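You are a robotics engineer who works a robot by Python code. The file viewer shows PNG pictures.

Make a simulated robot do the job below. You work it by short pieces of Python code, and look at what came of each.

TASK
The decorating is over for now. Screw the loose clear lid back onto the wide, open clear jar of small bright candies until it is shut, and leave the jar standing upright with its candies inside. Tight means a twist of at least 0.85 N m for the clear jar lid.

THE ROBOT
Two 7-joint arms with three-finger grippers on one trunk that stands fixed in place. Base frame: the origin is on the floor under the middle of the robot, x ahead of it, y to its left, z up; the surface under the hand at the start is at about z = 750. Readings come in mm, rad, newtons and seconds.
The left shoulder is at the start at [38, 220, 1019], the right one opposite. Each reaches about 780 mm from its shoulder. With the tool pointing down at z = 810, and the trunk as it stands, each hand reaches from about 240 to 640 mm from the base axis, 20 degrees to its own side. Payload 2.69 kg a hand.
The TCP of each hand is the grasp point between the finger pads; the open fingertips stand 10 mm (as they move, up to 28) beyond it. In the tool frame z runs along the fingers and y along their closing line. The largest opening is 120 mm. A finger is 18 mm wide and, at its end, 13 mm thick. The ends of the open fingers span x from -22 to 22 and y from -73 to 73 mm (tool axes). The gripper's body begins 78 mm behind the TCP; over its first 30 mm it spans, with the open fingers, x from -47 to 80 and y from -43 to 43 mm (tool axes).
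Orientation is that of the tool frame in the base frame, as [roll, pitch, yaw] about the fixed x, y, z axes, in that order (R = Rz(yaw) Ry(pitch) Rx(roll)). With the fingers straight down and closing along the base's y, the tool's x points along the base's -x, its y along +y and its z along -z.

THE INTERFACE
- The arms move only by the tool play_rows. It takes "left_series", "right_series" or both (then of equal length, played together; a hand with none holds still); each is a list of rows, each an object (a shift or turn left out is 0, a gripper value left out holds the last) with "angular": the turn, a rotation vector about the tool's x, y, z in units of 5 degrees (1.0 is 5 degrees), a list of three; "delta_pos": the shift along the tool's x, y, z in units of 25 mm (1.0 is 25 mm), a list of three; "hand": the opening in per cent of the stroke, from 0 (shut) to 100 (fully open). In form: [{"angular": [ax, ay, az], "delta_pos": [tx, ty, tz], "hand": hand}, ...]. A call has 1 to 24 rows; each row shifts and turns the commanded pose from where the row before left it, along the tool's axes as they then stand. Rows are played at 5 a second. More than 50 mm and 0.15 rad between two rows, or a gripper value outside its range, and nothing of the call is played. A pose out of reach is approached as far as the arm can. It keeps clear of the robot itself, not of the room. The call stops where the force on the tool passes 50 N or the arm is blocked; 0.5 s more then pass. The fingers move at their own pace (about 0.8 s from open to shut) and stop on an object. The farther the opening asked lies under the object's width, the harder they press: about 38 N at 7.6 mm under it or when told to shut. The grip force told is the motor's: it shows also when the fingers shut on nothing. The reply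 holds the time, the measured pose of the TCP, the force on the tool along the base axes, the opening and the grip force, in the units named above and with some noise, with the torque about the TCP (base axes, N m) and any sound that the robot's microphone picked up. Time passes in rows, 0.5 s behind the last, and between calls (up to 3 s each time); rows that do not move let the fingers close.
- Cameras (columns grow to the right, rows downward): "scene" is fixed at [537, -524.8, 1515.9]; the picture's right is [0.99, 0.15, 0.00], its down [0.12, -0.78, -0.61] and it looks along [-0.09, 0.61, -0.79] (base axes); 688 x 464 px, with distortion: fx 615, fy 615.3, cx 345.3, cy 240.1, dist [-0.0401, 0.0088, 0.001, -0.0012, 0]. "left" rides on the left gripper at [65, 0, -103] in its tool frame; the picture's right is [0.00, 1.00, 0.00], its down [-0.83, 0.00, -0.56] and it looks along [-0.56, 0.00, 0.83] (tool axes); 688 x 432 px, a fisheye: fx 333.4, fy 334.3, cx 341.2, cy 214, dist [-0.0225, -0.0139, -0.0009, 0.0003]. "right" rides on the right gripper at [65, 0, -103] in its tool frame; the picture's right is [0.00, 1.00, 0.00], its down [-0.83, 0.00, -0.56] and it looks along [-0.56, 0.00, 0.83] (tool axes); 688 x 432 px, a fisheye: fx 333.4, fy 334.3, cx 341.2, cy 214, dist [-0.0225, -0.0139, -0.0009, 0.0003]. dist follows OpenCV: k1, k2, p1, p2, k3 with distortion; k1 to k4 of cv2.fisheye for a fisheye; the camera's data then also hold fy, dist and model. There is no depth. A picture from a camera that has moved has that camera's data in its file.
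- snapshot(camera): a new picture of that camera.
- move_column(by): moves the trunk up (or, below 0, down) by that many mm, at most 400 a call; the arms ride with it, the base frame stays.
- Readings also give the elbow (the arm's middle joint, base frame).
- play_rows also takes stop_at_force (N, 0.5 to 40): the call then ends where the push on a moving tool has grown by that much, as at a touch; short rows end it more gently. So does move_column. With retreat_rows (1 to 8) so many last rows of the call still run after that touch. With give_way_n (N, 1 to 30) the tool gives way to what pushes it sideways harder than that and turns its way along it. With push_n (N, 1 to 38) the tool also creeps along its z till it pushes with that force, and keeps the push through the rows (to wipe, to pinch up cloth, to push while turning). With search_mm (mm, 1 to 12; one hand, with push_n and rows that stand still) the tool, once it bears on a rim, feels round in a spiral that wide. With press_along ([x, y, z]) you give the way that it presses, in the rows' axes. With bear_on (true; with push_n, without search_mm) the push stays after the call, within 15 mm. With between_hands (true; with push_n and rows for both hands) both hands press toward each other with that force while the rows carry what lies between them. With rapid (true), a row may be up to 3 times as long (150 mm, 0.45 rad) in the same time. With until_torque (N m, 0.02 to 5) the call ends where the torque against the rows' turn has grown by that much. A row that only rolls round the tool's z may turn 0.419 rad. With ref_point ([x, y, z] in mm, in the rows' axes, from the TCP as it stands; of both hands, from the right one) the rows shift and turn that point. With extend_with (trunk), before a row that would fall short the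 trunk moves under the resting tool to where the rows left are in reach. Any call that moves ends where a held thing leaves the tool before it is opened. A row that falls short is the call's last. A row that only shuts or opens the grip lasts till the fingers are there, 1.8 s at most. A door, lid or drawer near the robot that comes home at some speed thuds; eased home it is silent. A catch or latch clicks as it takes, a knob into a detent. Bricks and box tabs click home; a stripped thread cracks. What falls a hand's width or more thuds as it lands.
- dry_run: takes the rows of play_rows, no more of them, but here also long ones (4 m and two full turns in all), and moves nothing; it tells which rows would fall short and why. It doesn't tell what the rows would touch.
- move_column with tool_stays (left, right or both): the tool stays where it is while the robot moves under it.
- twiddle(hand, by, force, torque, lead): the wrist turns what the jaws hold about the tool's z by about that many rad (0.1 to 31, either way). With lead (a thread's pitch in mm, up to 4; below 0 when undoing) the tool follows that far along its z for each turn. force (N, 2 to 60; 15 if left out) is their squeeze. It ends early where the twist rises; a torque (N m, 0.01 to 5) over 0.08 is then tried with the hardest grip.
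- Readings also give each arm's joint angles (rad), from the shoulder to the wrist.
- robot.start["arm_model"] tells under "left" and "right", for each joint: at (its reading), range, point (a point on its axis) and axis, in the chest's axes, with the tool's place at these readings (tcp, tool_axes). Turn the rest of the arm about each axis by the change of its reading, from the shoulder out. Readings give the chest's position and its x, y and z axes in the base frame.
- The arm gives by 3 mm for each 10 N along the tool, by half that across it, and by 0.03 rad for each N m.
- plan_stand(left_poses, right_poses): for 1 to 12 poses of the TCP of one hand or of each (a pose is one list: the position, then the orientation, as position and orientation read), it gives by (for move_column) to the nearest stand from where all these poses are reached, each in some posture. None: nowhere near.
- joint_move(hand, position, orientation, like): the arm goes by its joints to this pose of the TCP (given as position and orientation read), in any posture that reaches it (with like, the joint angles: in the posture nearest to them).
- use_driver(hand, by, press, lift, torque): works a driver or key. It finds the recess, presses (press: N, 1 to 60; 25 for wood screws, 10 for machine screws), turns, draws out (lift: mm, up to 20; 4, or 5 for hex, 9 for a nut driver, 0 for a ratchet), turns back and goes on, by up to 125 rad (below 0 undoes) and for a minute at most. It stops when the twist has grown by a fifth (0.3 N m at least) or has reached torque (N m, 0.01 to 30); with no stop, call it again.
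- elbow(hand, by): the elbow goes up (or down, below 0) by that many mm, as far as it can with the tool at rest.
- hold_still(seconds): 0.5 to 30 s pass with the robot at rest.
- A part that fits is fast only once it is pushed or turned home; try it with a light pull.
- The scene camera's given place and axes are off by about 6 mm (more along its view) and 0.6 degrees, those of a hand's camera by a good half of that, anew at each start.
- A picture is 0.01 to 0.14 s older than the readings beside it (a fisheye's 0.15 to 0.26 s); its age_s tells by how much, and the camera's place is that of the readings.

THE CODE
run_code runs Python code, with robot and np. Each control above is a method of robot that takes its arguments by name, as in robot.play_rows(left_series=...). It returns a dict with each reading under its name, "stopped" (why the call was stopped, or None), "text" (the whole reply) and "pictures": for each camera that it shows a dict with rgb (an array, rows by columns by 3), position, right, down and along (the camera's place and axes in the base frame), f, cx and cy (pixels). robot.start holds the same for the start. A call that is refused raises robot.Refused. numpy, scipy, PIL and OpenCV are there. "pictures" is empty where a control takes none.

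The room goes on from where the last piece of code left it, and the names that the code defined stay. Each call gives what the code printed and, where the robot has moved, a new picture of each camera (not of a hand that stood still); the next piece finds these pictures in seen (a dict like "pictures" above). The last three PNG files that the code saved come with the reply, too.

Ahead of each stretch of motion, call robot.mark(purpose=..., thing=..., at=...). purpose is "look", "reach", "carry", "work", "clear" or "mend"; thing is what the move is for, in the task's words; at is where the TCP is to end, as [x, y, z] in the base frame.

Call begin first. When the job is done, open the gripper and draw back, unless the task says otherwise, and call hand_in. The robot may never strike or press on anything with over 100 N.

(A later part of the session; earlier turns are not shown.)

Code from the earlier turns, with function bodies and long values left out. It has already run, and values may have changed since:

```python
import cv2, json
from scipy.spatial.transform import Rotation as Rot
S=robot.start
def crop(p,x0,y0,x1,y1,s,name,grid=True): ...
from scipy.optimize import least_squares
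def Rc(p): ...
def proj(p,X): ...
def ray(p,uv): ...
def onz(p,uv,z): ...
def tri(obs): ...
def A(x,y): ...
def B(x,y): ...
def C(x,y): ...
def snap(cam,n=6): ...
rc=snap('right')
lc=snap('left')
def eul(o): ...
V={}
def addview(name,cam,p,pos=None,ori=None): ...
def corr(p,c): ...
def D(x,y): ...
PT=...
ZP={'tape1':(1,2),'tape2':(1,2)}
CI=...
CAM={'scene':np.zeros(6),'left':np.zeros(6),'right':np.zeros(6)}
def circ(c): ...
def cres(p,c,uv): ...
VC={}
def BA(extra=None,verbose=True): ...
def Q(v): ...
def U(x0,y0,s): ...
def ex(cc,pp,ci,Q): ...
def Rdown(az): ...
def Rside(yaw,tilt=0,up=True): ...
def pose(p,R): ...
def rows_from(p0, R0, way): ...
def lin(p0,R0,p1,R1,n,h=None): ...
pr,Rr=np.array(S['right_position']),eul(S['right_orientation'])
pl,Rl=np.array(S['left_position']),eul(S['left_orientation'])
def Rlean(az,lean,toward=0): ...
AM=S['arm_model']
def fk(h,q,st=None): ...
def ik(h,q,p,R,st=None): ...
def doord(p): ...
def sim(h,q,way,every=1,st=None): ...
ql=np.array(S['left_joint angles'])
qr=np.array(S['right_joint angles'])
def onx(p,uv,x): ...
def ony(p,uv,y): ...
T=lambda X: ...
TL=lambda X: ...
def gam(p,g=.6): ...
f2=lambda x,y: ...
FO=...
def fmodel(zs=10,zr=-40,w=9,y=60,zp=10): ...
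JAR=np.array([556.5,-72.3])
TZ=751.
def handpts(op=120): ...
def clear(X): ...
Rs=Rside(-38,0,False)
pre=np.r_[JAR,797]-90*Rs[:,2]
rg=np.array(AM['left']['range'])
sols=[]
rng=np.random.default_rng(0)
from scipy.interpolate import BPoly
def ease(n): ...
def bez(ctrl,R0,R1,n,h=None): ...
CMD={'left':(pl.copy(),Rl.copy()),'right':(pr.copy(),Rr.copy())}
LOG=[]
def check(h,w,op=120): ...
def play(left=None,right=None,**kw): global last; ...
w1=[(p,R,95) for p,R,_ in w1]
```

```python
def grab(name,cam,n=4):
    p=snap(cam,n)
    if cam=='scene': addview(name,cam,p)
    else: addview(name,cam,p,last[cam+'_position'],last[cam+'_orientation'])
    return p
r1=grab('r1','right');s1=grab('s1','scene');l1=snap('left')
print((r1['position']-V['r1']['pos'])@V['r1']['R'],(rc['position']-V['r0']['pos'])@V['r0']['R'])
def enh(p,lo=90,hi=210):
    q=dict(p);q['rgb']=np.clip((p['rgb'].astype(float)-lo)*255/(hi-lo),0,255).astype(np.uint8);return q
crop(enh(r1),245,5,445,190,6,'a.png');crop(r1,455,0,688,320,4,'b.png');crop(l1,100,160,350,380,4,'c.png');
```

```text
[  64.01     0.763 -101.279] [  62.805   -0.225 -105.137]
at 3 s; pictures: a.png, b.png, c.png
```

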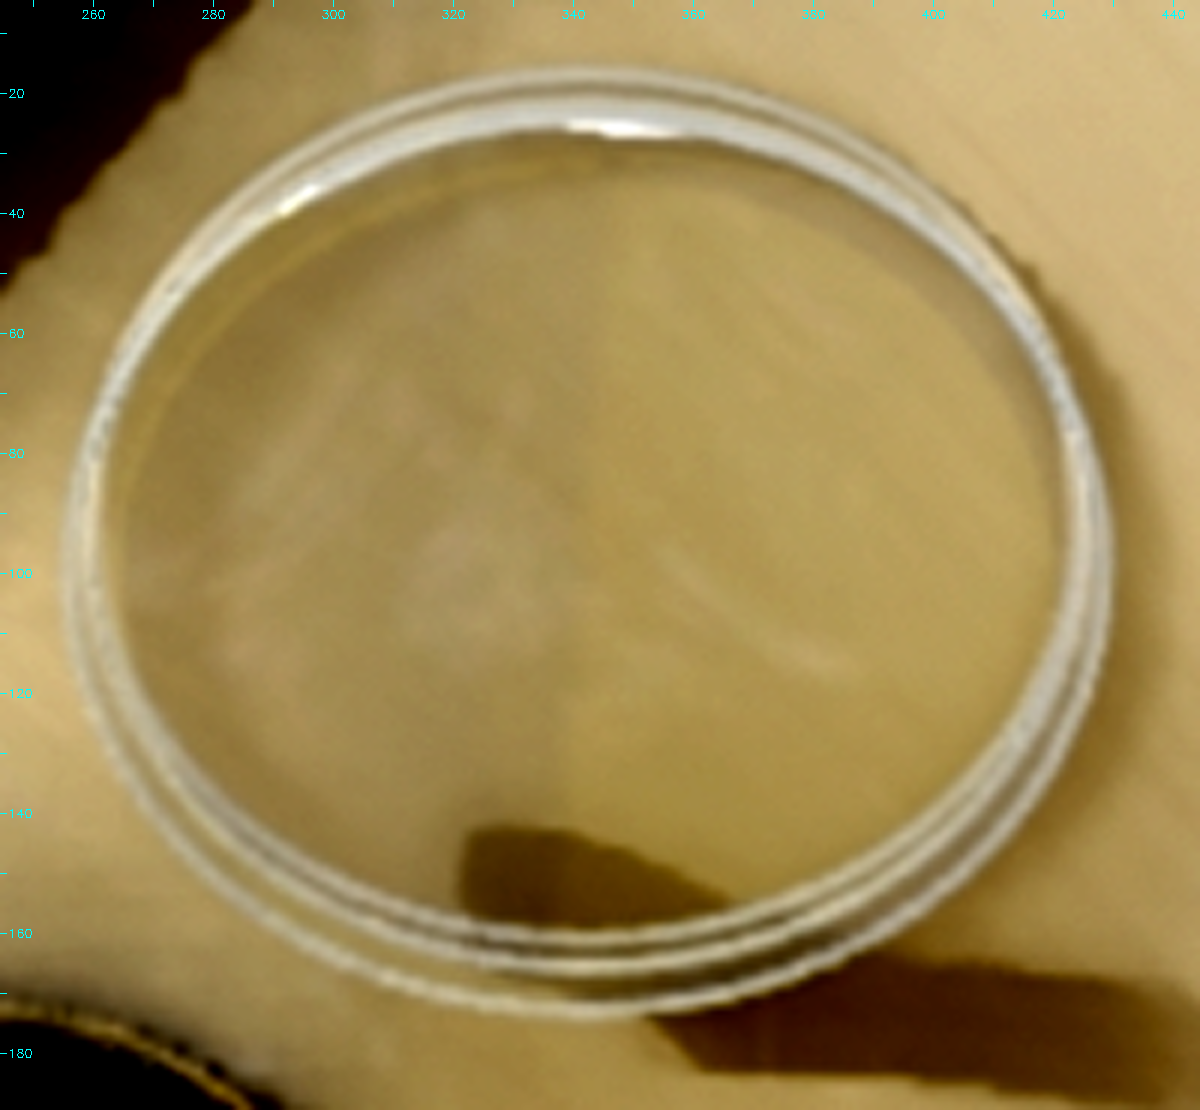

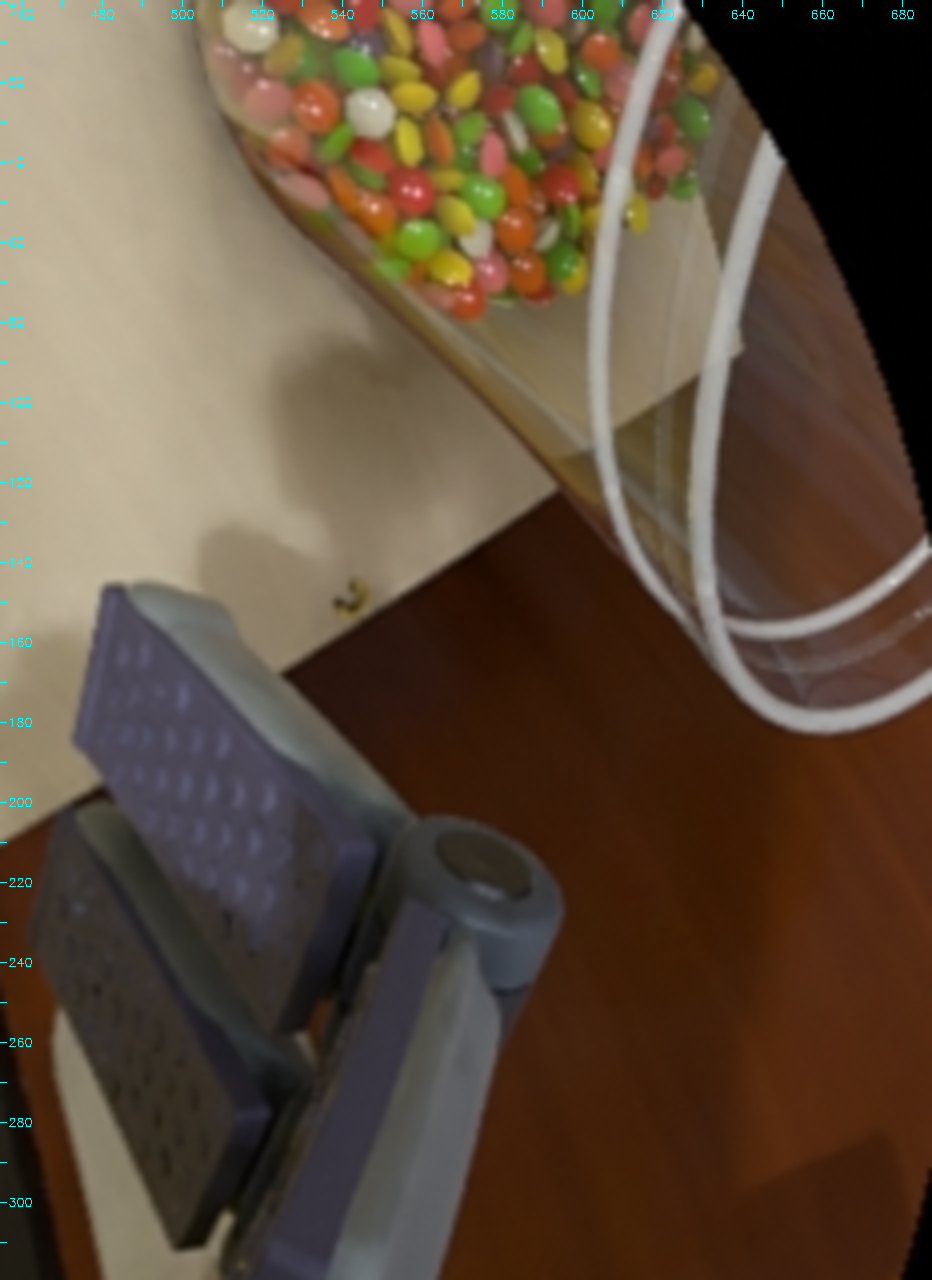

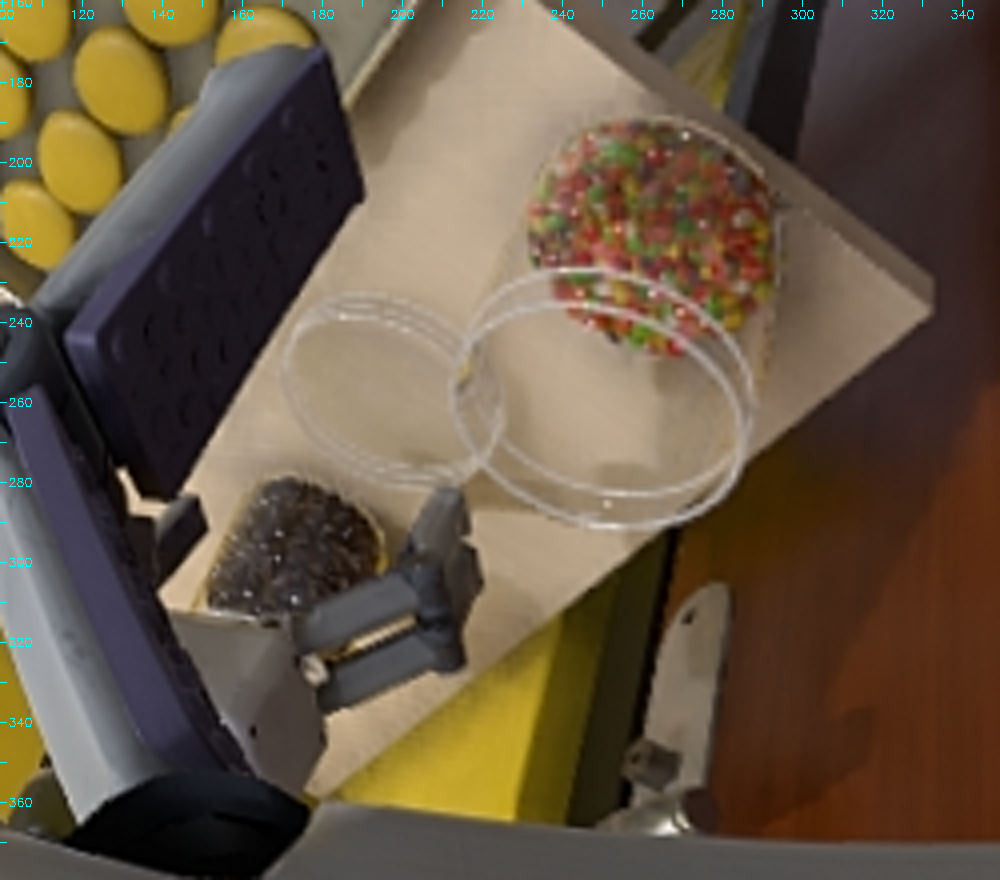

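```python
for nm,p,st,h in (('r0',rc,S,'right'),('r1',r1,last,'right'),('seen',seen['right'],last,'right'),('l0',lc,S,'left'),('l1',l1,last,'left')):
    R=eul(st[h+'_orientation']);t=np.array(st[h+'_position'])
    f=fk(h,st[h+'_joint angles'],st)
    print(nm,p['position'],(p['position']-t)@R,(Rc(p)@R).round(4).tolist(),'fk-t',f[0]-t,np.degrees(Rot.from_matrix(f[1]@R.T).as_rotvec()),'cam in fk',(p['position']-f[0])@f[1])
print(last['pictures'].keys())
for k,v in last['pictures'].items(): print(k,v['position'])
print(s1['position'])
```

```text
r0 [ 274.7 -225.  1185.2] [  62.805   -0.225 -105.137] [[0.0034, 1.0, 0.0002], [-0.8306, 0.0029, -0.5569], [-0.5568, 0.0017, 0.8306]] fk-t [ 0.441 -0.745  0.887] [ 0.028 -0.096 -0.028] cam in fk [  63.073    0.544 -104.36 ]
r1 [ 551.3 -208.2  932.6] [  64.01     0.763 -101.279] [[0.0051, 1.0, -0.0005], [-0.8312, 0.0041, -0.5559], [-0.5558, 0.0033, 0.8313]] fk-t [ 0.011 -0.4   -1.321] [ 0.054 -0.007  0.113] cam in fk [  63.691    1.412 -102.577]
seen [ 551.3 -208.2  932.6] [  64.01     0.763 -101.279] [[0.0051, 1.0, -0.0005], [-0.8312, 0.0041, -0.5559], [-0.5558, 0.0033, 0.8313]] fk-t [ 0.011 -0.4   -1.321] [ 0.054 -0.007  0.113] cam in fk [  63.691    1.412 -102.577]
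l0 [ 275.5   44.3 1162.3] [  66.701    0.752 -103.5  ] [[-0.0023, 1.0, -0.0011], [-0.8313, -0.0025, -0.5559], [-0.5559, -0.0003, 0.8313]] fk-t [-1.658 -0.145  0.974] [ 0.031 -0.063  0.16 ] cam in fk [  64.932    1.133 -102.606]
l1 [ 275.3   44.4 1162.6] [  66.801    0.751 -103.6  ] [[-0.0022, 1.0, -0.0009], [-0.8311, -0.0023, -0.5562], [-0.5562, -0.0005, 0.8311]] fk-t [-1.938 -0.433  0.271] [0.002 0.081 0.126] cam in fk [  65.014    1.328 -103.248]
dict_keys([])
[ 537.  -524.8 1515.9]
at 3 s; pictures: none, as the robot has not moved
```

```python
MNT=np.array([[0,1,0],[-.8312,0,-.556],[-.556,0,.8312]]);MNT/=np.linalg.norm(MNT,axis=1)[:,None];MP=np.array([65,0,-103.])
def nominal(v):
    d=V[v]
    if d['cam']=='scene': return
    p=dict(d['p']);p.setdefault('given',p['position']);p['position']=d['pos']+d['R']@MP
    p['right'],p['down'],p['along']=MNT@d['R'].T;d['p']=p
for v in V: nominal(v)
def grab(name,cam,n=4):
    p=snap(cam,n)
    if cam=='scene': addview(name,cam,p)
    else: addview(name,cam,p,last[cam+'_position'],last[cam+'_orientation']);nominal(name)
    return V[name]['p']
def toolcam(c):
    p=dict(rc);p['position']=MP;p['right'],p['down'],p['along']=MNT;return corr(p,c)
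import inspect
g_=U(245,5,6);h_=U(455,0,4)
CI['lidT']['obs']['r1']=[g_(*q) for q in [(62,590),(88,725),(165,860),(290,955),(430,1005),(590,1020),(750,1000),(900,935),(1020,820),(1090,700),(1113,570)]]
CI['lidB']['obs']['r1']=[g_(*q) for q in [(190,235),(300,140),(440,84),(600,65),(750,90),(880,150),(990,240)]]
CI['rim']['obs']['r1']=[h_(*q) for q in [(766,160),(732,290),(708,430),(702,560),(725,660),(770,705),(830,720),(900,698)]]
CI['ring']['obs']['r1']=[h_(*q) for q in [(665,30),(622,170),(600,330),(606,470),(640,570),(770,630),(850,607),(915,560)]]
PT['crumb']={'s0':A(559,365),'r0':B(778,478),'r1':h_(351,598)}
PT['corner']['r1']=h_(743,349)
PT['trayf']={'r0':D(563,521),'r1':(150,123)}
PT['f1']={'r0':D(550,460),'r1':(134.5,39)}
def BA(extra=None,verbose=True):
    cams=list(CAM); pts=list(PT); cis=[k for k in CI if CI[k]['obs']]; vs=[v for v in V if V[v]['cam']!='scene']
    x0=np.concatenate([CAM[c] for c in cams]+[tri([(V[v]['p'],uv) for v,uv in PT[k].items()])[0] for k in pts]+[np.array(CI[k]['x'],float) for k in cis]+[np.zeros(6) for v in vs]+[[-37.3,8.5,60,10]])
    def un(x):
        i=0;cc={};pp={};ci={};vc={}
        for c in cams: cc[c]=x[i:i+6];i+=6
        for k in pts: pp[k]=x[i:i+3];i+=3
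        for k in cis: ci[k]=x[i:i+4];i+=4
        for v in vs: vc[v]=x[i:i+6];i+=6
        return cc,pp,ci,vc
    def res(x,lab=None):
        cc,pp,ci,vc=un(x); r=[]
        Q={v:corr(V[v]['p'],cc[V[v]['cam']]+vc.get(v,0)) for v in V}
        for c in cams:
            s=1 if c=='scene' else .7
            r+=list(cc[c]/(s*np.array([4,4,6,.011,.011,.011])))
        for v in vs: r+=list(vc[v]/np.array([1.3,1.3,1.3,.002,.002,.002]))
        r+=[(x[-2]-60)/.5,(x[-1]-10)/.7]
        for h in FO:
            u=proj(toolcam(cc[h]),fmodel(x[-1],x[-4],x[-3],x[-2],x[-1]));e=np.concatenate([u[i]-o for i,o in enumerate(FO[h]) if o is not None]);r+=list(e/1.5)
            if lab is not None: lab.append(('fing',h,np.sqrt(np.mean(e**2)).round(2),x[-4:]))
        for k in pts:
            for v,uv in PT[k].items():
                e=proj(Q[v],pp[k])[0]-uv; r+=list(e/.7)
                if lab is not None and np.abs(e).max()>1.2: lab.append((k,v,e.round(1)))
            if k in ZP: r.append((pp[k][2]-ZP[k][0])/ZP[k][1])
        for k in cis:
            for v,uv in CI[k]['obs'].items():
                e=cres(Q[v],ci[k],uv); r+=list(e/.7*min(1,np.sqrt(12/len(e))))
                if lab is not None: lab.append((k,v,float(np.sqrt(np.mean(e**2)).round(2))))
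        if extra: r+=list(extra(cc,pp,ci,Q))
        return np.array(r)
    o=least_squares(res,x0,x_scale='jac',loss='soft_l1',f_scale=2)
    cc,pp,ci,vc=un(o.x); sd=un(np.sqrt(np.diag(np.linalg.pinv(o.jac.T@o.jac))))
    CAM.update(cc); VC.update(vc)
    for k in cis: CI[k]['x']=ci[k]
    lab=[];res(o.x,lab)
    if verbose:
        for c in cams: print(c,cc[c][:3],np.degrees(cc[c][3:]),sd[0][c][:3])
        for v in vs: print(v,'shift',vc[v][:3]@Rc(V[v]['p']),'given',V[v]['p']['given']-V[v]['p']['position'])
        for k in ('crumb','corner','htip','trayc'): print(k,pp[k].round(1),sd[1][k].round(1))
        for k in cis: print(k,ci[k].round(1),sd[2][k].round(1))
        print(lab)
    return pp
PP=BA(ex)
line=[g_(*q) for q in [(120,500),(165,385),(270,255),(430,185),(580,165),(750,200),(900,275),(1010,400)]]
for z in (752,756,760,764,768):
    X=onz(Q('r1'),line,z);print(z,np.hypot(*(X[:,:2]-CI['lidT']['x'][:2]).T).round(1))
tc=toolcam(CAM['right'])
print('tips120',ony(tc,FO['right'][4:8],60));print('tips114',ony(tc,[h_(104,585),h_(74,738),h_(57,812),h_(29,945)],57))
```

```text
scene [2.309 4.955 8.829] [ 0.144 -0.017 -0.463] [2.578 2.797 2.929]
left [3.503 1.831 2.581] [ 0.076 -0.173 -0.452] [0.54  0.595 1.228]
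right [ 2.529 -1.161 -0.416] [-0.104 -0.106 -0.269] [0.465 0.585 1.251]
r0 shift [ 1.079 -0.005  0.62 ] given [ 2.197 -0.223  2.135]
l0 shift [-0.693  0.209  0.873] given [-1.7    0.755  0.5  ]
r1 shift [-0.644 -0.094 -0.883] given [ 1.374  0.764 -1.434]
crumb [675.3 -50.8 749.4] [2.2 1.9 2.7]
corner [600.5  34.7 748.5] [1.8 1.6 2.1]
htip [637.9 -36.8 951.7] [1.8 1.6 2. ]
trayc [ 443.1 -129.   773.5] [1.5 1.1 2.2]
rim [558.1 -69.7 860.8  47.4] [1.4 1.  1.6 0.2]
ring [558.1 -69.7 845.1  48.2] [1.4 1.  1.7 0.3]
lidT [ 642.9 -205.2  764.    51.1] [1.7 1.2 2.1 0.5]
lidB [ 642.9 -205.2  748.5   51.7] [1.7 1.2 2.  0.5]
[('fing', 'left', np.float64(1.15), array([-37.597,   8.72 ,  60.889,   9.768])), ('fing', 'right', np.float64(1.18), array([-37.597,   8.72 ,  60.889,   9.768])), ('rim', 's0', 0.36), ('rim', 'r0', 0.55), ('rim', 'l0', 0.48), ('rim', 'r1', 0.4), ('ring', 's0', 0.46), ('ring', 'r0', 0.35), ('ring', 'l0', 0.5), ('ring', 'r1', 0.73), ('lidT', 's0', 0.35), ('lidT', 'r0', 0.7), ('lidT', 'l0', 0.45), ('lidT', 'r1', 0.67), ('lidB', 's0', 0.4), ('lidB', 'r0', 0.25), ('lidB', 'l0', 0.21), ('lidB', 'r1', 0.33)]
752 [47.1 45.6 45.  43.1 42.5 42.  43.6 45.6]
756 [46.5 45.6 45.6 44.2 43.7 43.1 44.2 45.5]
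760 [46.  45.7 46.3 45.2 44.9 44.1 44.8 45.5]
764 [45.7 45.9 47.  46.3 46.  45.2 45.5 45.6]
768 [45.4 46.2 47.8 47.3 47.2 46.2 46.2 45.7]
tips120 [[ 21.781  60.      8.983]
 [  4.061  60.      9.164]
 [ -4.076  60.      9.029]
 [-21.695  60.      8.318]]
tips114 [[ 21.905  57.     11.01 ]
 [  4.827  57.     11.123]
 [ -4.255  57.     11.364]
 [-21.215  57.     10.423]]
at 3 s; pictures: none, as the robot has not moved
```

```python
JAR=np.array([558.1,-69.7]);TZ=749.
from scipy.optimize import minimize
def rod(v):
    return cv2.Rodrigues(np.array(v,float))[0]
AMn={h:{k:np.array(v) for k,v in AM[h].items()} for h in AM}
Cp=np.array(S['chest position']);CR=np.array(S['chest axes']).T
def fk(h,q,st=None):
    m=AMn[h];R=np.eye(3);t=np.zeros(3);pts=[];axs=[]
    for i in range(7):
        p=m['point'][i];a=m['axis'][i]
        pts.append(R@p+t);axs.append(R@a);Ri=rod(a*(q[i]-m['at'][i]));t=R@(p-Ri@p)+t;R=R@Ri
    return CR@(R@m['tcp']+t)+Cp,CR@R@m['tool_axes'].T,np.array(pts)@CR.T+Cp,np.array(axs)@CR.T
def ik(h,q,p,R,st=None):
    q=np.array(q,float);rg=AMn[h]['range']
    for it in range(15):
        t,T,pts,ax=fk(h,q)
        e=np.r_[(p-t)/300,cv2.Rodrigues(R@T.T)[0].ravel()]
        if np.linalg.norm(e)<1e-3:break
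        J=np.r_[np.cross(ax,t-pts).T/300,ax.T]
        q=np.clip(q+J.T@np.linalg.solve(J@J.T+1e-3*np.eye(6),e),rg[:,0]+.02,rg[:,1]-.02)
    return q,np.linalg.norm(e)
def lpath(x,yaw,n=20,back=95):
    Rs=Rside(yaw,0,False);pre=np.r_[JAR,795]-back*Rs[:,2]
    rv=Rot.from_matrix(Rl.T@Rs).as_rotvec();w=[]
    for s in ease(n):
        b=4*s*(1-s);c=b*(2*s-1)
        w.append((pl+(pre-pl)*s+b*x[:3]*100+c*x[6:9]*100,rod((b*x[3:6]+c*x[9:12])*.4)@Rl@rod(rv*s),None))
    return w
def ev(x,yaw):
    w=lpath(x,yaw,14);w2=w+lin(w[-1][0],w[-1][1],np.r_[JAR,795],w[-1][1],2)
    q=ql;ds=[];qs=[]
    for p,R,_ in w2:
        q,e=ik('left',q,p,R);qs.append(q);ds.append(min(doord(a) for a in fk('left',q)[2])-e*1000)
    return np.array(ds),np.array(qs),w
OPT={}
for yaw in (-40,-30):
    def cost(x):
        ds,qs,w=ev(x,yaw)
        return np.r_[x*1.0,np.maximum(0,92-ds)/5,np.maximum(0,qs[:,3]-2.38)*20,np.maximum(0,np.abs(qs[:,5])-1.87)*20,np.maximum(0,-.28-qs[:,1])*20]
    o=least_squares(cost,np.zeros(12)+.01,diff_step=None,jac=lambda x:(lambda c0:np.array([(cost(x+.03*e)-c0)/.03 for e in np.eye(12)]).T)(cost(x)),max_nfev=20)
    OPT[yaw]=o.x;print(yaw,o.x,o.cost);w=lpath(o.x,yaw);check('left',w);sim('left',ql,w+lin(w[-1][0],w[-1][1],np.r_[JAR,795],w[-1][1],2),2)
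```

```text
-40 [-0.092 -0.158  0.102 -0.053  0.086 -0.213 -0.056 -0.121  0.021  0.029  0.039  0.061] 218.79844500134575
left 20 max step 20.7 0.112 {'table': 50.0, 'tray': 58.0, 'door': 59.0, 'handle': 162.0, 'jar': 53.0, 'dark': 317.0} every row is in reach
[ 349.   40. 1047.] [ 2.64  0.37  1.55  1.65  2.2   1.69 -1.86] e0.000 elb [ 251.  298. 1204.] wr [ 333.   48. 1267.] door 98
[ 359.   33. 1028.] [ 2.61  0.42  1.55  1.79  2.08  1.55 -1.87] e0.000 elb [ 252.  313. 1196.] wr [ 319.   56. 1244.] door 93
[ 372.   24. 1002.] [ 2.58  0.49  1.53  1.96  1.9   1.37 -1.85] e0.000 elb [ 253.  331. 1183.] wr [ 303.   66. 1208.] door 90
[387.  13. 972.] [ 2.52  0.55  1.47  2.14  1.62  1.18 -1.76] e0.000 elb [ 257.  347. 1165.] wr [ 289.   79. 1157.] door 89
[405.   2. 937.] [ 2.43  0.58  1.37  2.29  1.18  1.03 -1.58] e0.000 elb [ 266.  357. 1139.] wr [ 278.   91. 1094.] door 82
[423.  -7. 901.] [ 2.24  0.61  1.26  2.37  0.62  1.01 -1.41] e0.000 elb [ 282.  363. 1091.] wr [ 275.  102. 1022.] door 69
[442. -12. 866.] [ 2.    0.63  1.2   2.33  0.1   1.   -1.33] e0.000 elb [ 289.  370. 1028.] wr [280. 111. 949.] door 59
[460. -13. 835.] [ 1.79  0.65  1.17  2.2  -0.35  0.94 -1.26] e0.000 elb [282. 374. 974.] wr [291. 120. 882.] door 54
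[475. -11. 811.] [ 1.63  0.64  1.19  2.04 -0.7   0.87 -1.13] e0.000 elb [272. 373. 937.] wr [305. 128. 829.] door 54
[485.  -9. 795.] [ 1.54  0.63  1.21  1.92 -0.93  0.85 -1.01] e0.000 elb [266. 370. 916.] wr [317. 133. 795.] door 54
[558. -70. 795.] [ 1.56  0.36  1.28  1.53 -0.89  0.71 -0.91] e0.000 elb [298. 298. 912.] wr [389.  72. 795.] door 55
-30 [-0.035 -0.206 -0.045  0.09  -0.085  0.233 -0.073 -0.044 -0.033  0.009 -0.089  0.153] 0.07771347209536374
left 20 max step 21.0 0.115 {'table': 40.0, 'tray': 39.0, 'door': 82.0, 'handle': 177.0, 'jar': 53.0, 'dark': 306.0} every row is in reach
[ 350.   37. 1045.] [ 2.65  0.34  1.53  1.64  2.2   1.69 -1.83] e0.000 elb [ 251.  291. 1206.] wr [ 332.   40. 1265.] door 100
[ 361.   27. 1023.] [ 2.64  0.36  1.51  1.77  2.07  1.56 -1.77] e0.000 elb [ 252.  296. 1204.] wr [ 316.   36. 1239.] door 98
[374.  14. 994.] [ 2.64  0.37  1.46  1.94  1.87  1.4  -1.65] e0.000 elb [ 253.  298. 1201.] wr [ 294.   31. 1198.] door 96
[390.   2. 959.] [ 2.63  0.34  1.36  2.11  1.56  1.25 -1.44] e0.000 elb [ 258.  291. 1199.] wr [ 270.   27. 1142.] door 94
[406. -10. 922.] [ 2.58  0.27  1.22  2.26  1.13  1.22 -1.14] e0.000 elb [ 271.  271. 1188.] wr [ 250.   27. 1074.] door 93
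[422. -18. 886.] [ 2.47  0.17  1.05  2.32  0.66  1.33 -0.89] e0.000 elb [ 294.  246. 1157.] wr [ 240.   33. 1000.] door 94
[439. -23. 854.] [ 2.32  0.1   0.86  2.29  0.25  1.47 -0.77] e0.000 elb [ 314.  227. 1114.] wr [243.  45. 928.] door 93
[454. -24. 827.] [ 2.19  0.06  0.69  2.18 -0.07  1.54 -0.69] e0.000 elb [ 325.  219. 1075.] wr [255.  61. 868.] door 91
[467. -24. 807.] [ 2.1   0.05  0.57  2.06 -0.3   1.56 -0.62] e0.000 elb [ 329.  218. 1046.] wr [272.  77. 823.] door 90
[476. -22. 795.] [ 2.04  0.04  0.51  1.96 -0.43  1.57 -0.57] e0.000 elb [ 330.  218. 1028.] wr [285.  88. 795.] door 89
[558. -70. 795.] [ 2.   -0.06  0.57  1.57 -0.37  1.26 -0.49] e0.000 elb [ 328.  188. 1018.] wr [367.  41. 795.] door 111
at 3 s; pictures: scene
```

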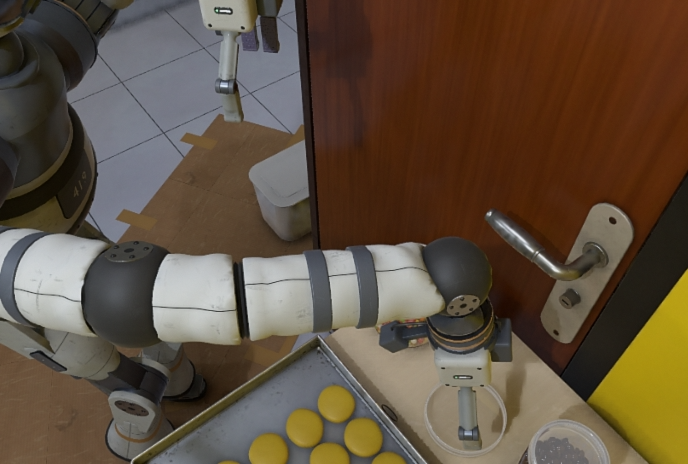

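```python
def sync(*hs):
    for h in hs: CMD[h]=(np.array(last[h+'_position']),eul(last[h+'_orientation']))
sync('left','right')
WL=lpath(OPT[-30]*1.15,-30)
sim('left',ql,WL,1) 
g=[641.2,-205.1,770.5]
wr=bez([CMD['right'][0],[641.2,-205.1,820],g],CMD['right'][1],Rlean(180,13),7,95)
wr+=[(wr[-1][0],wr[-1][1],h) for h in (95,88,82,82)]
check('right',wr,114);check('left',WL[:11])
robot.mark(purpose='reach',thing='clear lid',at=g)
r=play(left=WL[:11],right=wr)
```

```text
[ 345.   40. 1053.] [ 2.65  0.34  1.54  1.6   2.24  1.74 -1.84] e0.000 elb [ 251.  289. 1208.] wr [ 338.   42. 1273.] door 101
[ 350.   36. 1045.] [ 2.65  0.34  1.53  1.64  2.2   1.69 -1.83] e0.000 elb [ 251.  291. 1207.] wr [ 332.   40. 1265.] door 100
[ 355.   31. 1035.] [ 2.65  0.35  1.52  1.7   2.14  1.63 -1.8 ] e0.000 elb [ 251.  292. 1206.] wr [ 325.   37. 1253.] door 99
[ 361.   26. 1023.] [ 2.64  0.35  1.51  1.77  2.07  1.56 -1.77] e0.000 elb [ 252.  294. 1204.] wr [ 316.   34. 1238.] door 98
[ 367.   19. 1009.] [ 2.64  0.36  1.49  1.84  1.98  1.48 -1.72] e0.000 elb [ 252.  295. 1203.] wr [ 305.   31. 1220.] door 98
[374.  12. 993.] [ 2.64  0.36  1.46  1.93  1.87  1.4  -1.64] e0.000 elb [ 253.  295. 1202.] wr [ 293.   28. 1198.] door 97
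[382.   6. 977.] [ 2.64  0.35  1.41  2.02  1.73  1.32 -1.55] e0.000 elb [ 255.  292. 1202.] wr [ 281.   25. 1172.] door 96
[389.  -1. 959.] [ 2.63  0.32  1.36  2.1   1.56  1.26 -1.42] e0.000 elb [ 258.  286. 1201.] wr [ 268.   22. 1142.] door 96
[397.  -7. 940.] [ 2.62  0.29  1.29  2.18  1.36  1.22 -1.27] e0.000 elb [ 263.  276. 1198.] wr [ 257.   21. 1108.] door 97
[405. -13. 922.] [ 2.59  0.24  1.22  2.25  1.14  1.22 -1.12] e0.000 elb [ 270.  263. 1191.] wr [ 248.   21. 1073.] door 99
[413. -18. 903.] [ 2.54  0.19  1.13  2.29  0.91  1.27 -0.97] e0.000 elb [ 281.  248. 1179.] wr [ 241.   23. 1035.] door 101
[421. -21. 885.] [ 2.48  0.14  1.04  2.31  0.68  1.34 -0.86] e0.000 elb [ 293.  235. 1161.] wr [238.  27. 998.] door 103
[430. -24. 869.] [ 2.41  0.09  0.95  2.3   0.47  1.42 -0.79] e0.000 elb [ 304.  223. 1141.] wr [238.  32. 961.] door 103
[438. -26. 853.] [ 2.34  0.06  0.85  2.28  0.28  1.48 -0.73] e0.000 elb [ 313.  215. 1119.] wr [241.  39. 927.] door 103
[446. -26. 839.] [ 2.27  0.03  0.75  2.23  0.11  1.53 -0.69] e0.000 elb [ 319.  210. 1099.] wr [246.  48. 895.] door 102
[454. -26. 826.] [ 2.21  0.02  0.67  2.18 -0.04  1.56 -0.65] e0.000 elb [ 323.  207. 1081.] wr [254.  57. 866.] door 101
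[461. -25. 816.] [ 2.16  0.01  0.6   2.12 -0.16  1.57 -0.61] e0.000 elb [ 326.  206. 1065.] wr [262.  67. 842.] door 100
[467. -24. 807.] [ 2.12  0.    0.55  2.06 -0.27  1.58 -0.58] e0.000 elb [ 328.  206. 1052.] wr [271.  75. 822.] door 99
[472. -23. 800.] [ 2.08 -0.    0.5   2.   -0.35  1.59 -0.55] e0.000 elb [ 329.  206. 1041.] wr [279.  82. 806.] door 98
[476. -22. 795.] [ 2.06 -0.    0.47  1.96 -0.4   1.59 -0.52] e0.000 elb [ 329.  207. 1034.] wr [285.  88. 795.] door 97
right 11 max step 15.5 0.003 {'table': 6.0, 'tray': 31.0, 'door': 100.0, 'handle': 58.0, 'jar': 22.0, 'dark': 35.0} every row is in reach
left 11 max step 21.0 0.115 {'table': 153.0, 'tray': 128.0, 'door': 123.0, 'handle': 197.0, 'jar': 102.0, 'dark': 339.0} every row is in reach
left off cmd [-1.587 -1.315 -0.797] [ 0.187 -0.028 -0.14 ]
right off cmd [-1.1  2.   0.4] [ 0.144 -0.407 -0.115]
time_s: 5.9
left_position: [411.5, -19.1, 902.5]
left_orientation: [-3.054, 0.925, 3.019]
left_contact_force: [-0.4, -0.2, -0.3]
left_torque: [-0.02, -0.02, 0.03]
left_gripper_width: 119.9
left_finger_force: 0.1
left_joint angles: [2.536, 0.183, 1.145, 2.292, 0.911, 1.283, -0.981]
left_elbow: [279.4, 248.5, 1176.4]
right_position: [640.1, -203.1, 770.9]
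right_orientation: [3.139, 0.234, 3.139]
right_contact_force: [0.1, 0.5, 4.7]
right_torque: [0.01, 0.01, 0.02]
right_gripper_width: 103.6
right_finger_force: 21.9
right_joint angles: [2.0, 0.211, 1.051, 0.572, -1.168, -1.147, 0.316]
right_elbow: [328.1, -257.3, 1026.8]
left joints allow a turn about the tool's z of: [2.269, -4.887]
right joints allow a turn about the tool's z of: [2.793, -3.316]
trunk travel left (down, up): [-385.0, 52.0]
chest position: [18.6, -0.5, 1026.3]
chest axes: [[0.9378, 0.0, -0.3471], [0.0, 1.0, -0.0001], [0.3471, 0.0001, 0.9378]]
at 6 s; pictures: scene, right, left
```

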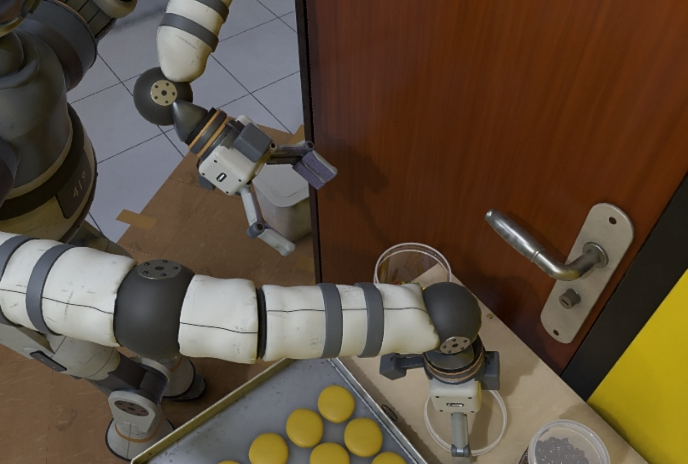

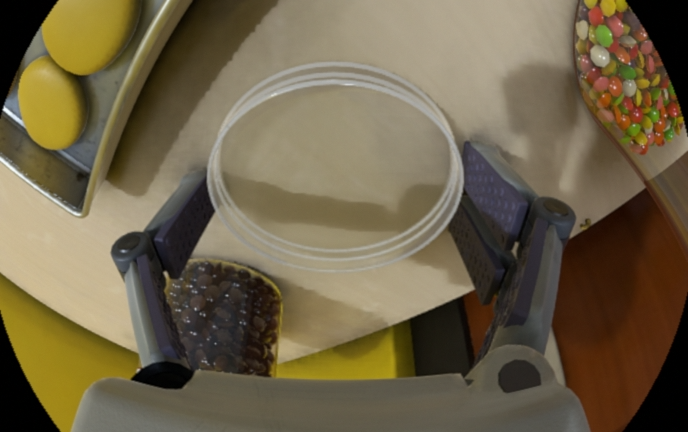

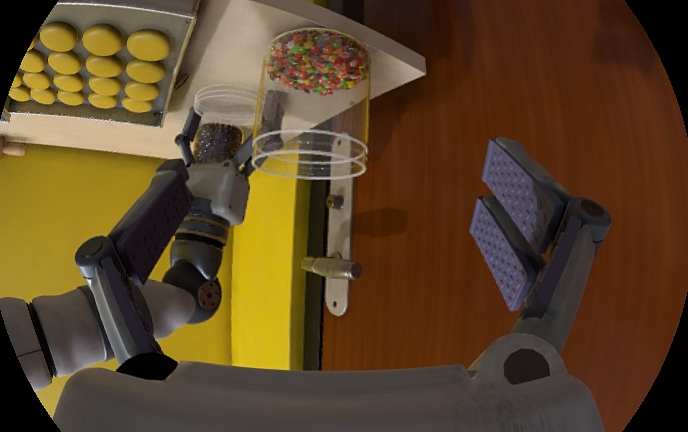

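```python
r2=grab('r2','right');l2=grab('l2','left')
crop(enh(r2,60,210),195,50,480,285,5,'a.png');crop(gam(l2,.8),180,10,440,200,6,'b.png');crop(r2,540,100,688,260,5,'c.png');
```

```text
at 6 s; pictures: a.png, b.png, c.png
```

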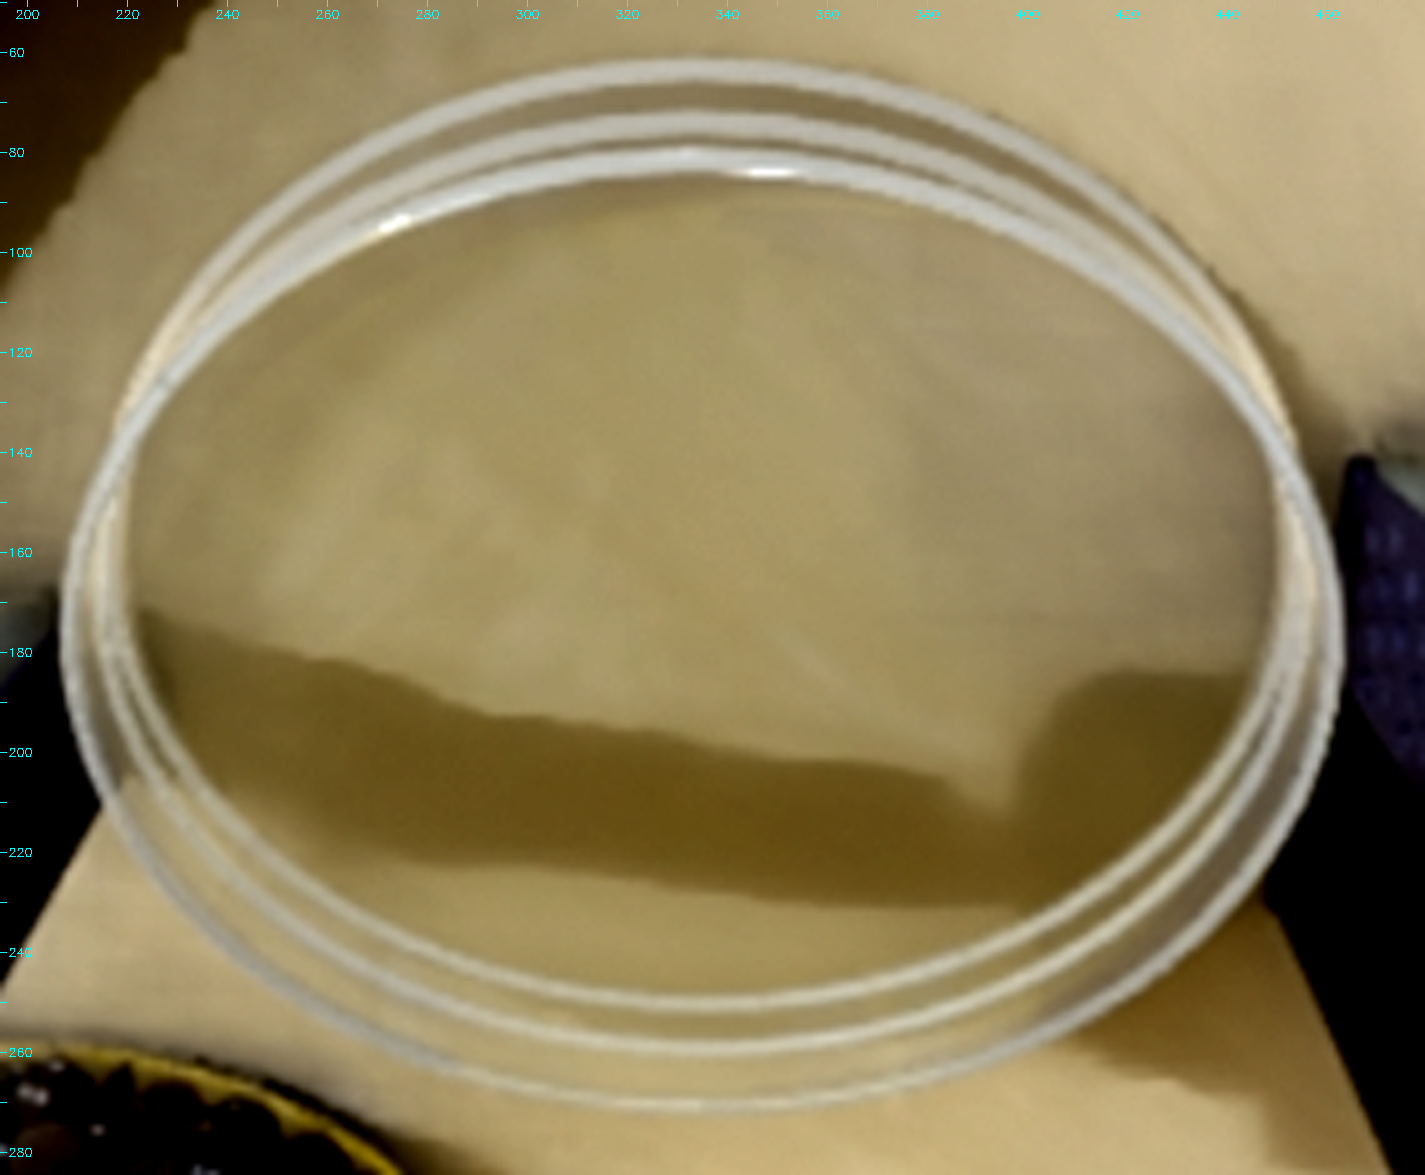

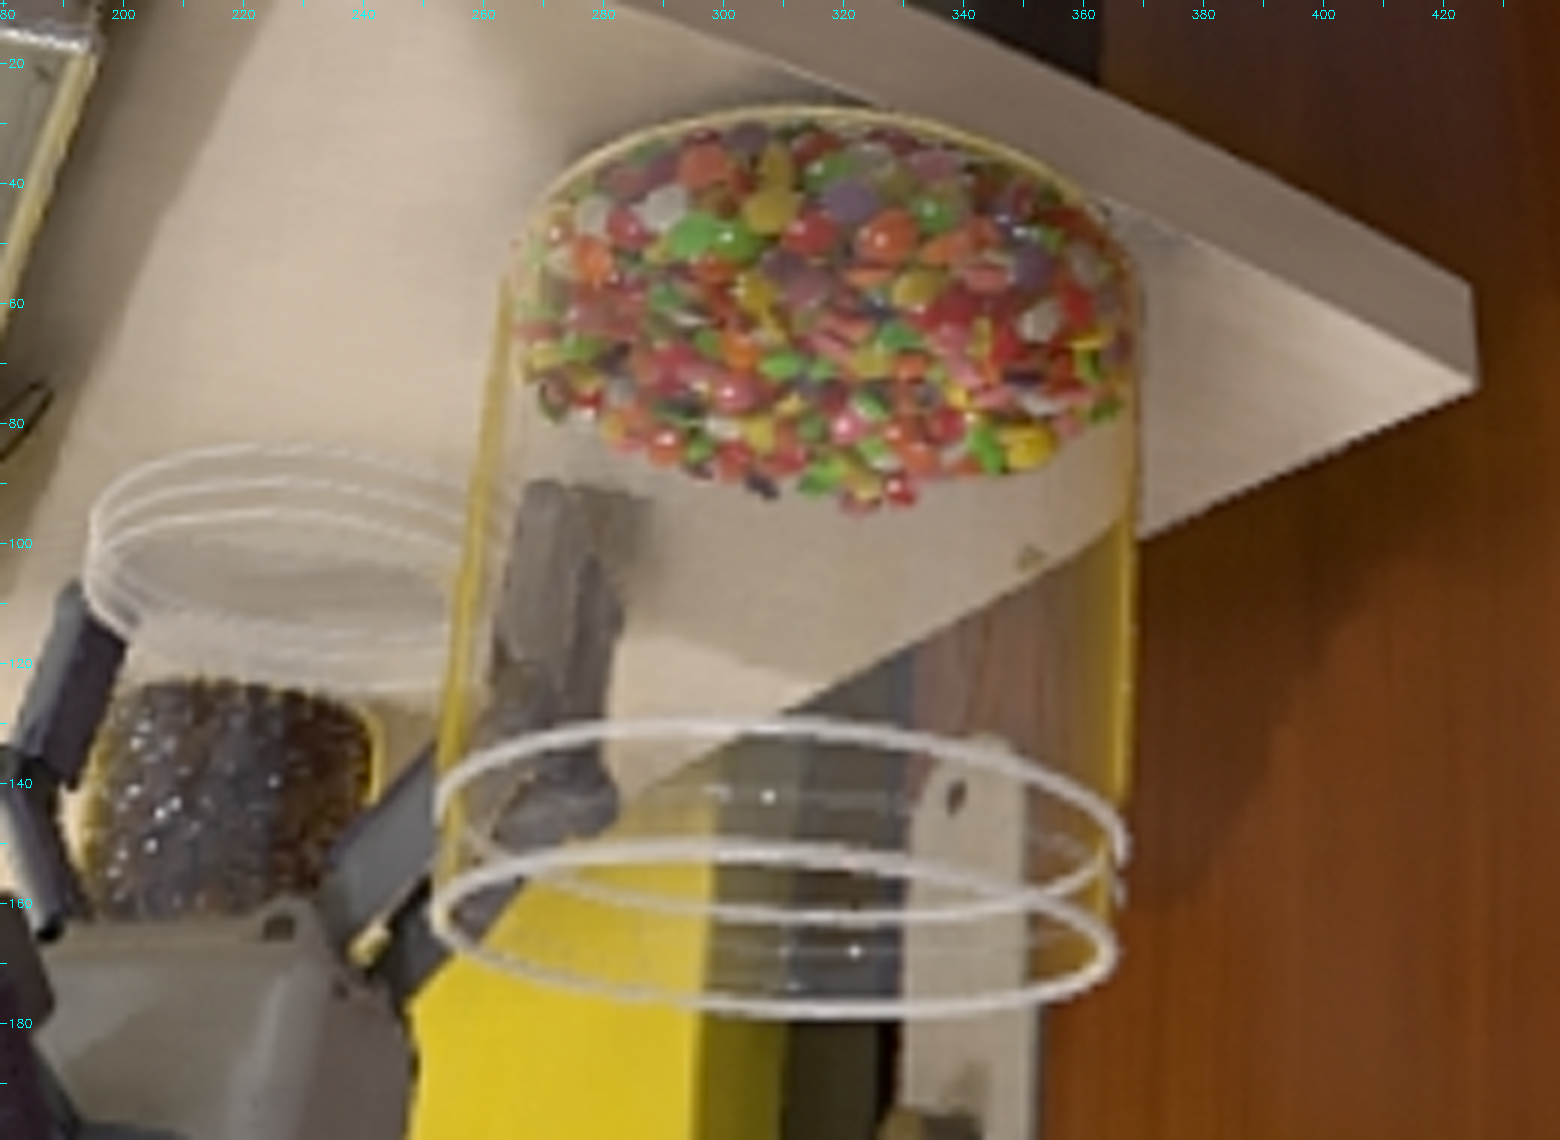

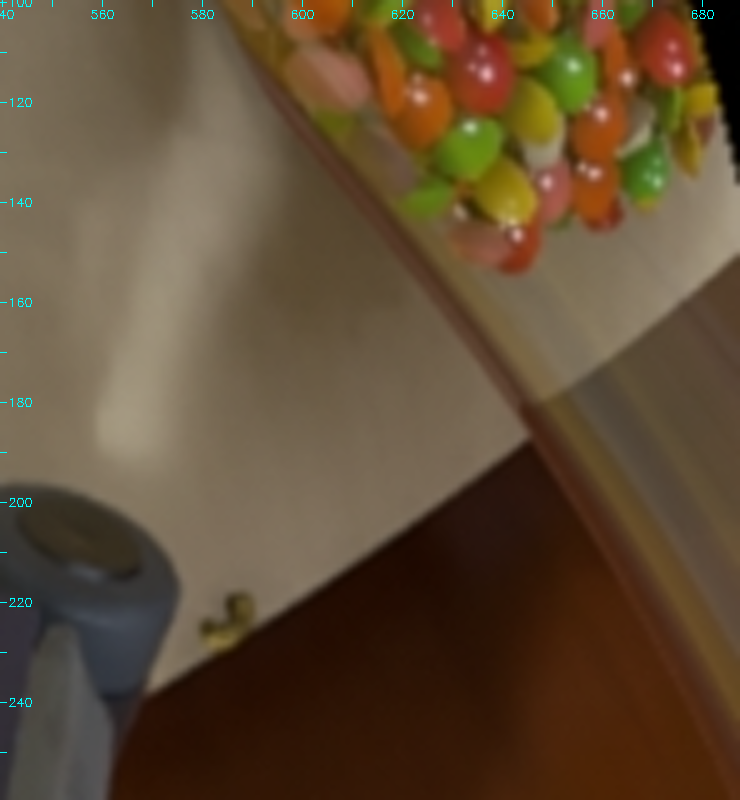

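```python
i_=U(195,50,5);j_=U(180,10,6);k_=U(540,100,5)
CI['rim']['obs']['l2']=[j_(*q) for q in [(441,910),(490,877),(600,855),(750,851),(900,866),(1030,900),(1111,955),(1060,989),(950,1006),(800,1010),(650,996),(520,964)]]
CI['ring']['obs']['l2']=[j_(*q) for q in [(443,800),(490,762),(600,732),(750,723),(900,738),(1030,773),(1123,845),(950,912),(800,916),(650,900)]]
PT['corner']['l2']=j_(1478,386);PT['crumb']['l2']=j_(1032,556);PT['crumb']['r2']=k_(230,621);PT['screw']['l2']=j_(955,797)
PT['trayf']['r2']=(84,216);PT['f1']['r2']=(52,103);PT['trayc']['l2']=j_(100,38)
PT['cornerB']={'l0':C(1018,300),'l2':j_(1470,284)}
CI['gT']=dict(x=[643,-205,763,51],obs={'r2':[i_(*q) for q in [(70,630),(100,490),(220,330),(400,221),(560,173),(700,160),(900,186),(1080,266),(1220,380),(1310,510),(1335,640),(1295,810),(1180,945),(1020,1043),(860,1090),(700,1105),(520,1087),(340,1022),(190,912),(100,780)]]})
CI['gB']=dict(x=[643,-205,750,51],obs={'r2':[i_(*q) for q in [(220,275),(350,165),(520,92),(700,69),(900,97),(1080,183),(1200,290),(1200,770),(1080,890),(900,978),(700,1004),(520,980),(350,905),(220,795)]]})
CI['gM']=dict(x=[643,-205,757,51],obs={'r2':[i_(*q) for q in [(400,188),(540,141),(700,123),(900,150),(1040,210),(1200,815),(1080,932),(900,1021),(700,1048),(520,1026),(350,953),(220,848)]]})
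def ex(cc,pp,ci,Q):
    T,Bo=ci['lidT'],ci['lidB']; r,g=ci['rim'],ci['ring'];a,b,c=ci['gT'],ci['gB'],ci['gM']
    return np.r_[(T[:2]-Bo[:2])/.1,(T[3]-Bo[3])/.5,(r[:2]-g[:2])/.1,(Bo[2]-pp['corner'][2])/1,(a[:2]-b[:2])/.1,(a[:2]-c[:2])/.1,(a[3]-51)/.4,(b[2]-.9-pp['corner'][2])/.7,(a[3]-b[3])/.5,(c[3]-b[3])/.5,(T[3]-52)/.5]
PP=BA(ex)
print(PP['cornerB'])
def fitlid(p,obs,c0):
    # rings in tool frame: top ring centre, tilt
    a,b,c=CI['gT']['x'],CI['gB']['x'],CI['gM']['x'];geo={'gT':(0,a[3]),'gB':(a[2]-b[2],b[3]),'gM':(a[2]-c[2],c[3])}
    def res(x):
        n=rod([x[3],x[4],0])[:,2];r=[]
        for k,uv in obs.items():
            v=ray(p,uv);C_=x[:3]+n*geo[k][0];t=((C_-p['position'])@n)/(v@n);r+=list((np.linalg.norm(p['position']+v*t[:,None]-C_,axis=1)-geo[k][1]))
        return r
    o=least_squares(res,c0);return o.x,np.sqrt(np.mean(o.fun**2))
tc=toolcam(CAM['right'])
LX,e=fitlid(tc,{k:CI[k]['obs']['r2'] for k in ('gT','gB','gM')},[0,0,7,0,.23]);print(LX[:3],np.degrees(LX[3:]),e)
print('normal in base',V['r2']['R']@rod([LX[3],LX[4],0])[:,2])
q=Q('l2')
for uv in [j_(497,300),j_(470,500),j_(445,680),j_(1143,320),j_(1140,520),j_(1133,750)]:
    v=ray(q,uv)[0];d=CI['rim']['x'][:2]-q['position'][:2];t=d@v[:2]/(v[:2]@v[:2]);X=q['position']+t*v;print(X.round(1),np.linalg.norm(X[:2]-CI['rim']['x'][:2]).round(1))
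```

```text
scene [4.314 5.723 8.431] [ 0.132  0.056 -0.567] [2.664 2.791 2.633]
left [2.709 3.214 2.162] [-0.563 -0.506 -0.443] [0.573 0.653 1.165]
right [ 2.442 -0.755 -0.613] [-0.227 -0.122 -0.33 ] [0.427 0.542 1.194]
r0 shift [ 1.856 -0.238  0.369] given [ 2.197 -0.223  2.135]
l0 shift [-0.133  0.434  0.457] given [-1.7    0.755  0.5  ]
r1 shift [ 0.248 -0.315 -2.532] given [ 1.374  0.764 -1.434]
r2 shift [-0.618 -1.881 -0.1  ] given [ 2.312 -1.559  1.679]
l2 shift [-2.142  2.216  3.512] given [0.251 1.153 2.059]
crumb [674.6 -52.9 750.6] [1.6 1.3 1.7]
corner [601.7  34.6 747.3] [1.5 1.2 1.6]
htip [639.3 -36.8 950.6] [1.7 1.5 1.9]
trayc [ 444.4 -128.2  771.9] [1.3 1.  1.6]
rim [559.2 -69.3 859.3  47.6] [1.2 0.8 1.3 0.2]
ring [559.2 -69.3 843.5  48.4] [1.2 0.8 1.4 0.2]
lidT [ 643.9 -205.4  761.6   51.5] [1.4 1.  1.7 0.4]
lidB [ 643.9 -205.4  747.    51.9] [1.4 1.  1.7 0.4]
gT [ 644.  -205.   762.    50.5] [1.5 1.1 1.6 0.4]
gB [ 643.9 -205.   747.6   50.9] [1.5 1.1 1.6 0.4]
gM [ 644.  -205.   754.1   49.7] [1.5 1.1 1.6 0.4]
[('fing', 'left', np.float64(0.98), array([-38.06 ,   8.688,  60.874,   9.622])), ('fing', 'right', np.float64(1.2), array([-38.06 ,   8.688,  60.874,   9.622])), ('corner', 'l2', array([ 0.3, -1.8])), ('rim', 's0', 0.33), ('rim', 'r0', 0.54), ('rim', 'l0', 0.48), ('rim', 'r1', 0.4), ('rim', 'l2', 0.59), ('ring', 's0', 0.44), ('ring', 'r0', 0.35), ('ring', 'l0', 0.65), ('ring', 'r1', 0.72), ('ring', 'l2', 0.51), ('lidT', 's0', 0.38), ('lidT', 'r0', 0.67), ('lidT', 'l0', 0.5), ('lidT', 'r1', 0.73), ('lidB', 's0', 0.39), ('lidB', 'r0', 0.24), ('lidB', 'l0', 0.34), ('lidB', 'r1', 0.3), ('gT', 'r2', 0.66), ('gB', 'r2', 0.77), ('gM', 'r2', 1.01)]
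[599.52   34.206 729.41 ]
[-2.5    0.068 10.177] [ 0.32  12.819] 0.4986290743676327
normal in base [ 0.01  -0.003 -1.   ]
[ 536.4 -114.3  762.4] 50.4
[ 536.7 -113.9  797. ] 49.9
[ 536.5 -114.1  825.4] 50.2
[564.5 -19.8 758.2] 49.8
[564.5 -19.7 793.3] 49.9
[564.5 -20.  829.7] 49.6
at 6 s; pictures: none, as the robot has not moved
```

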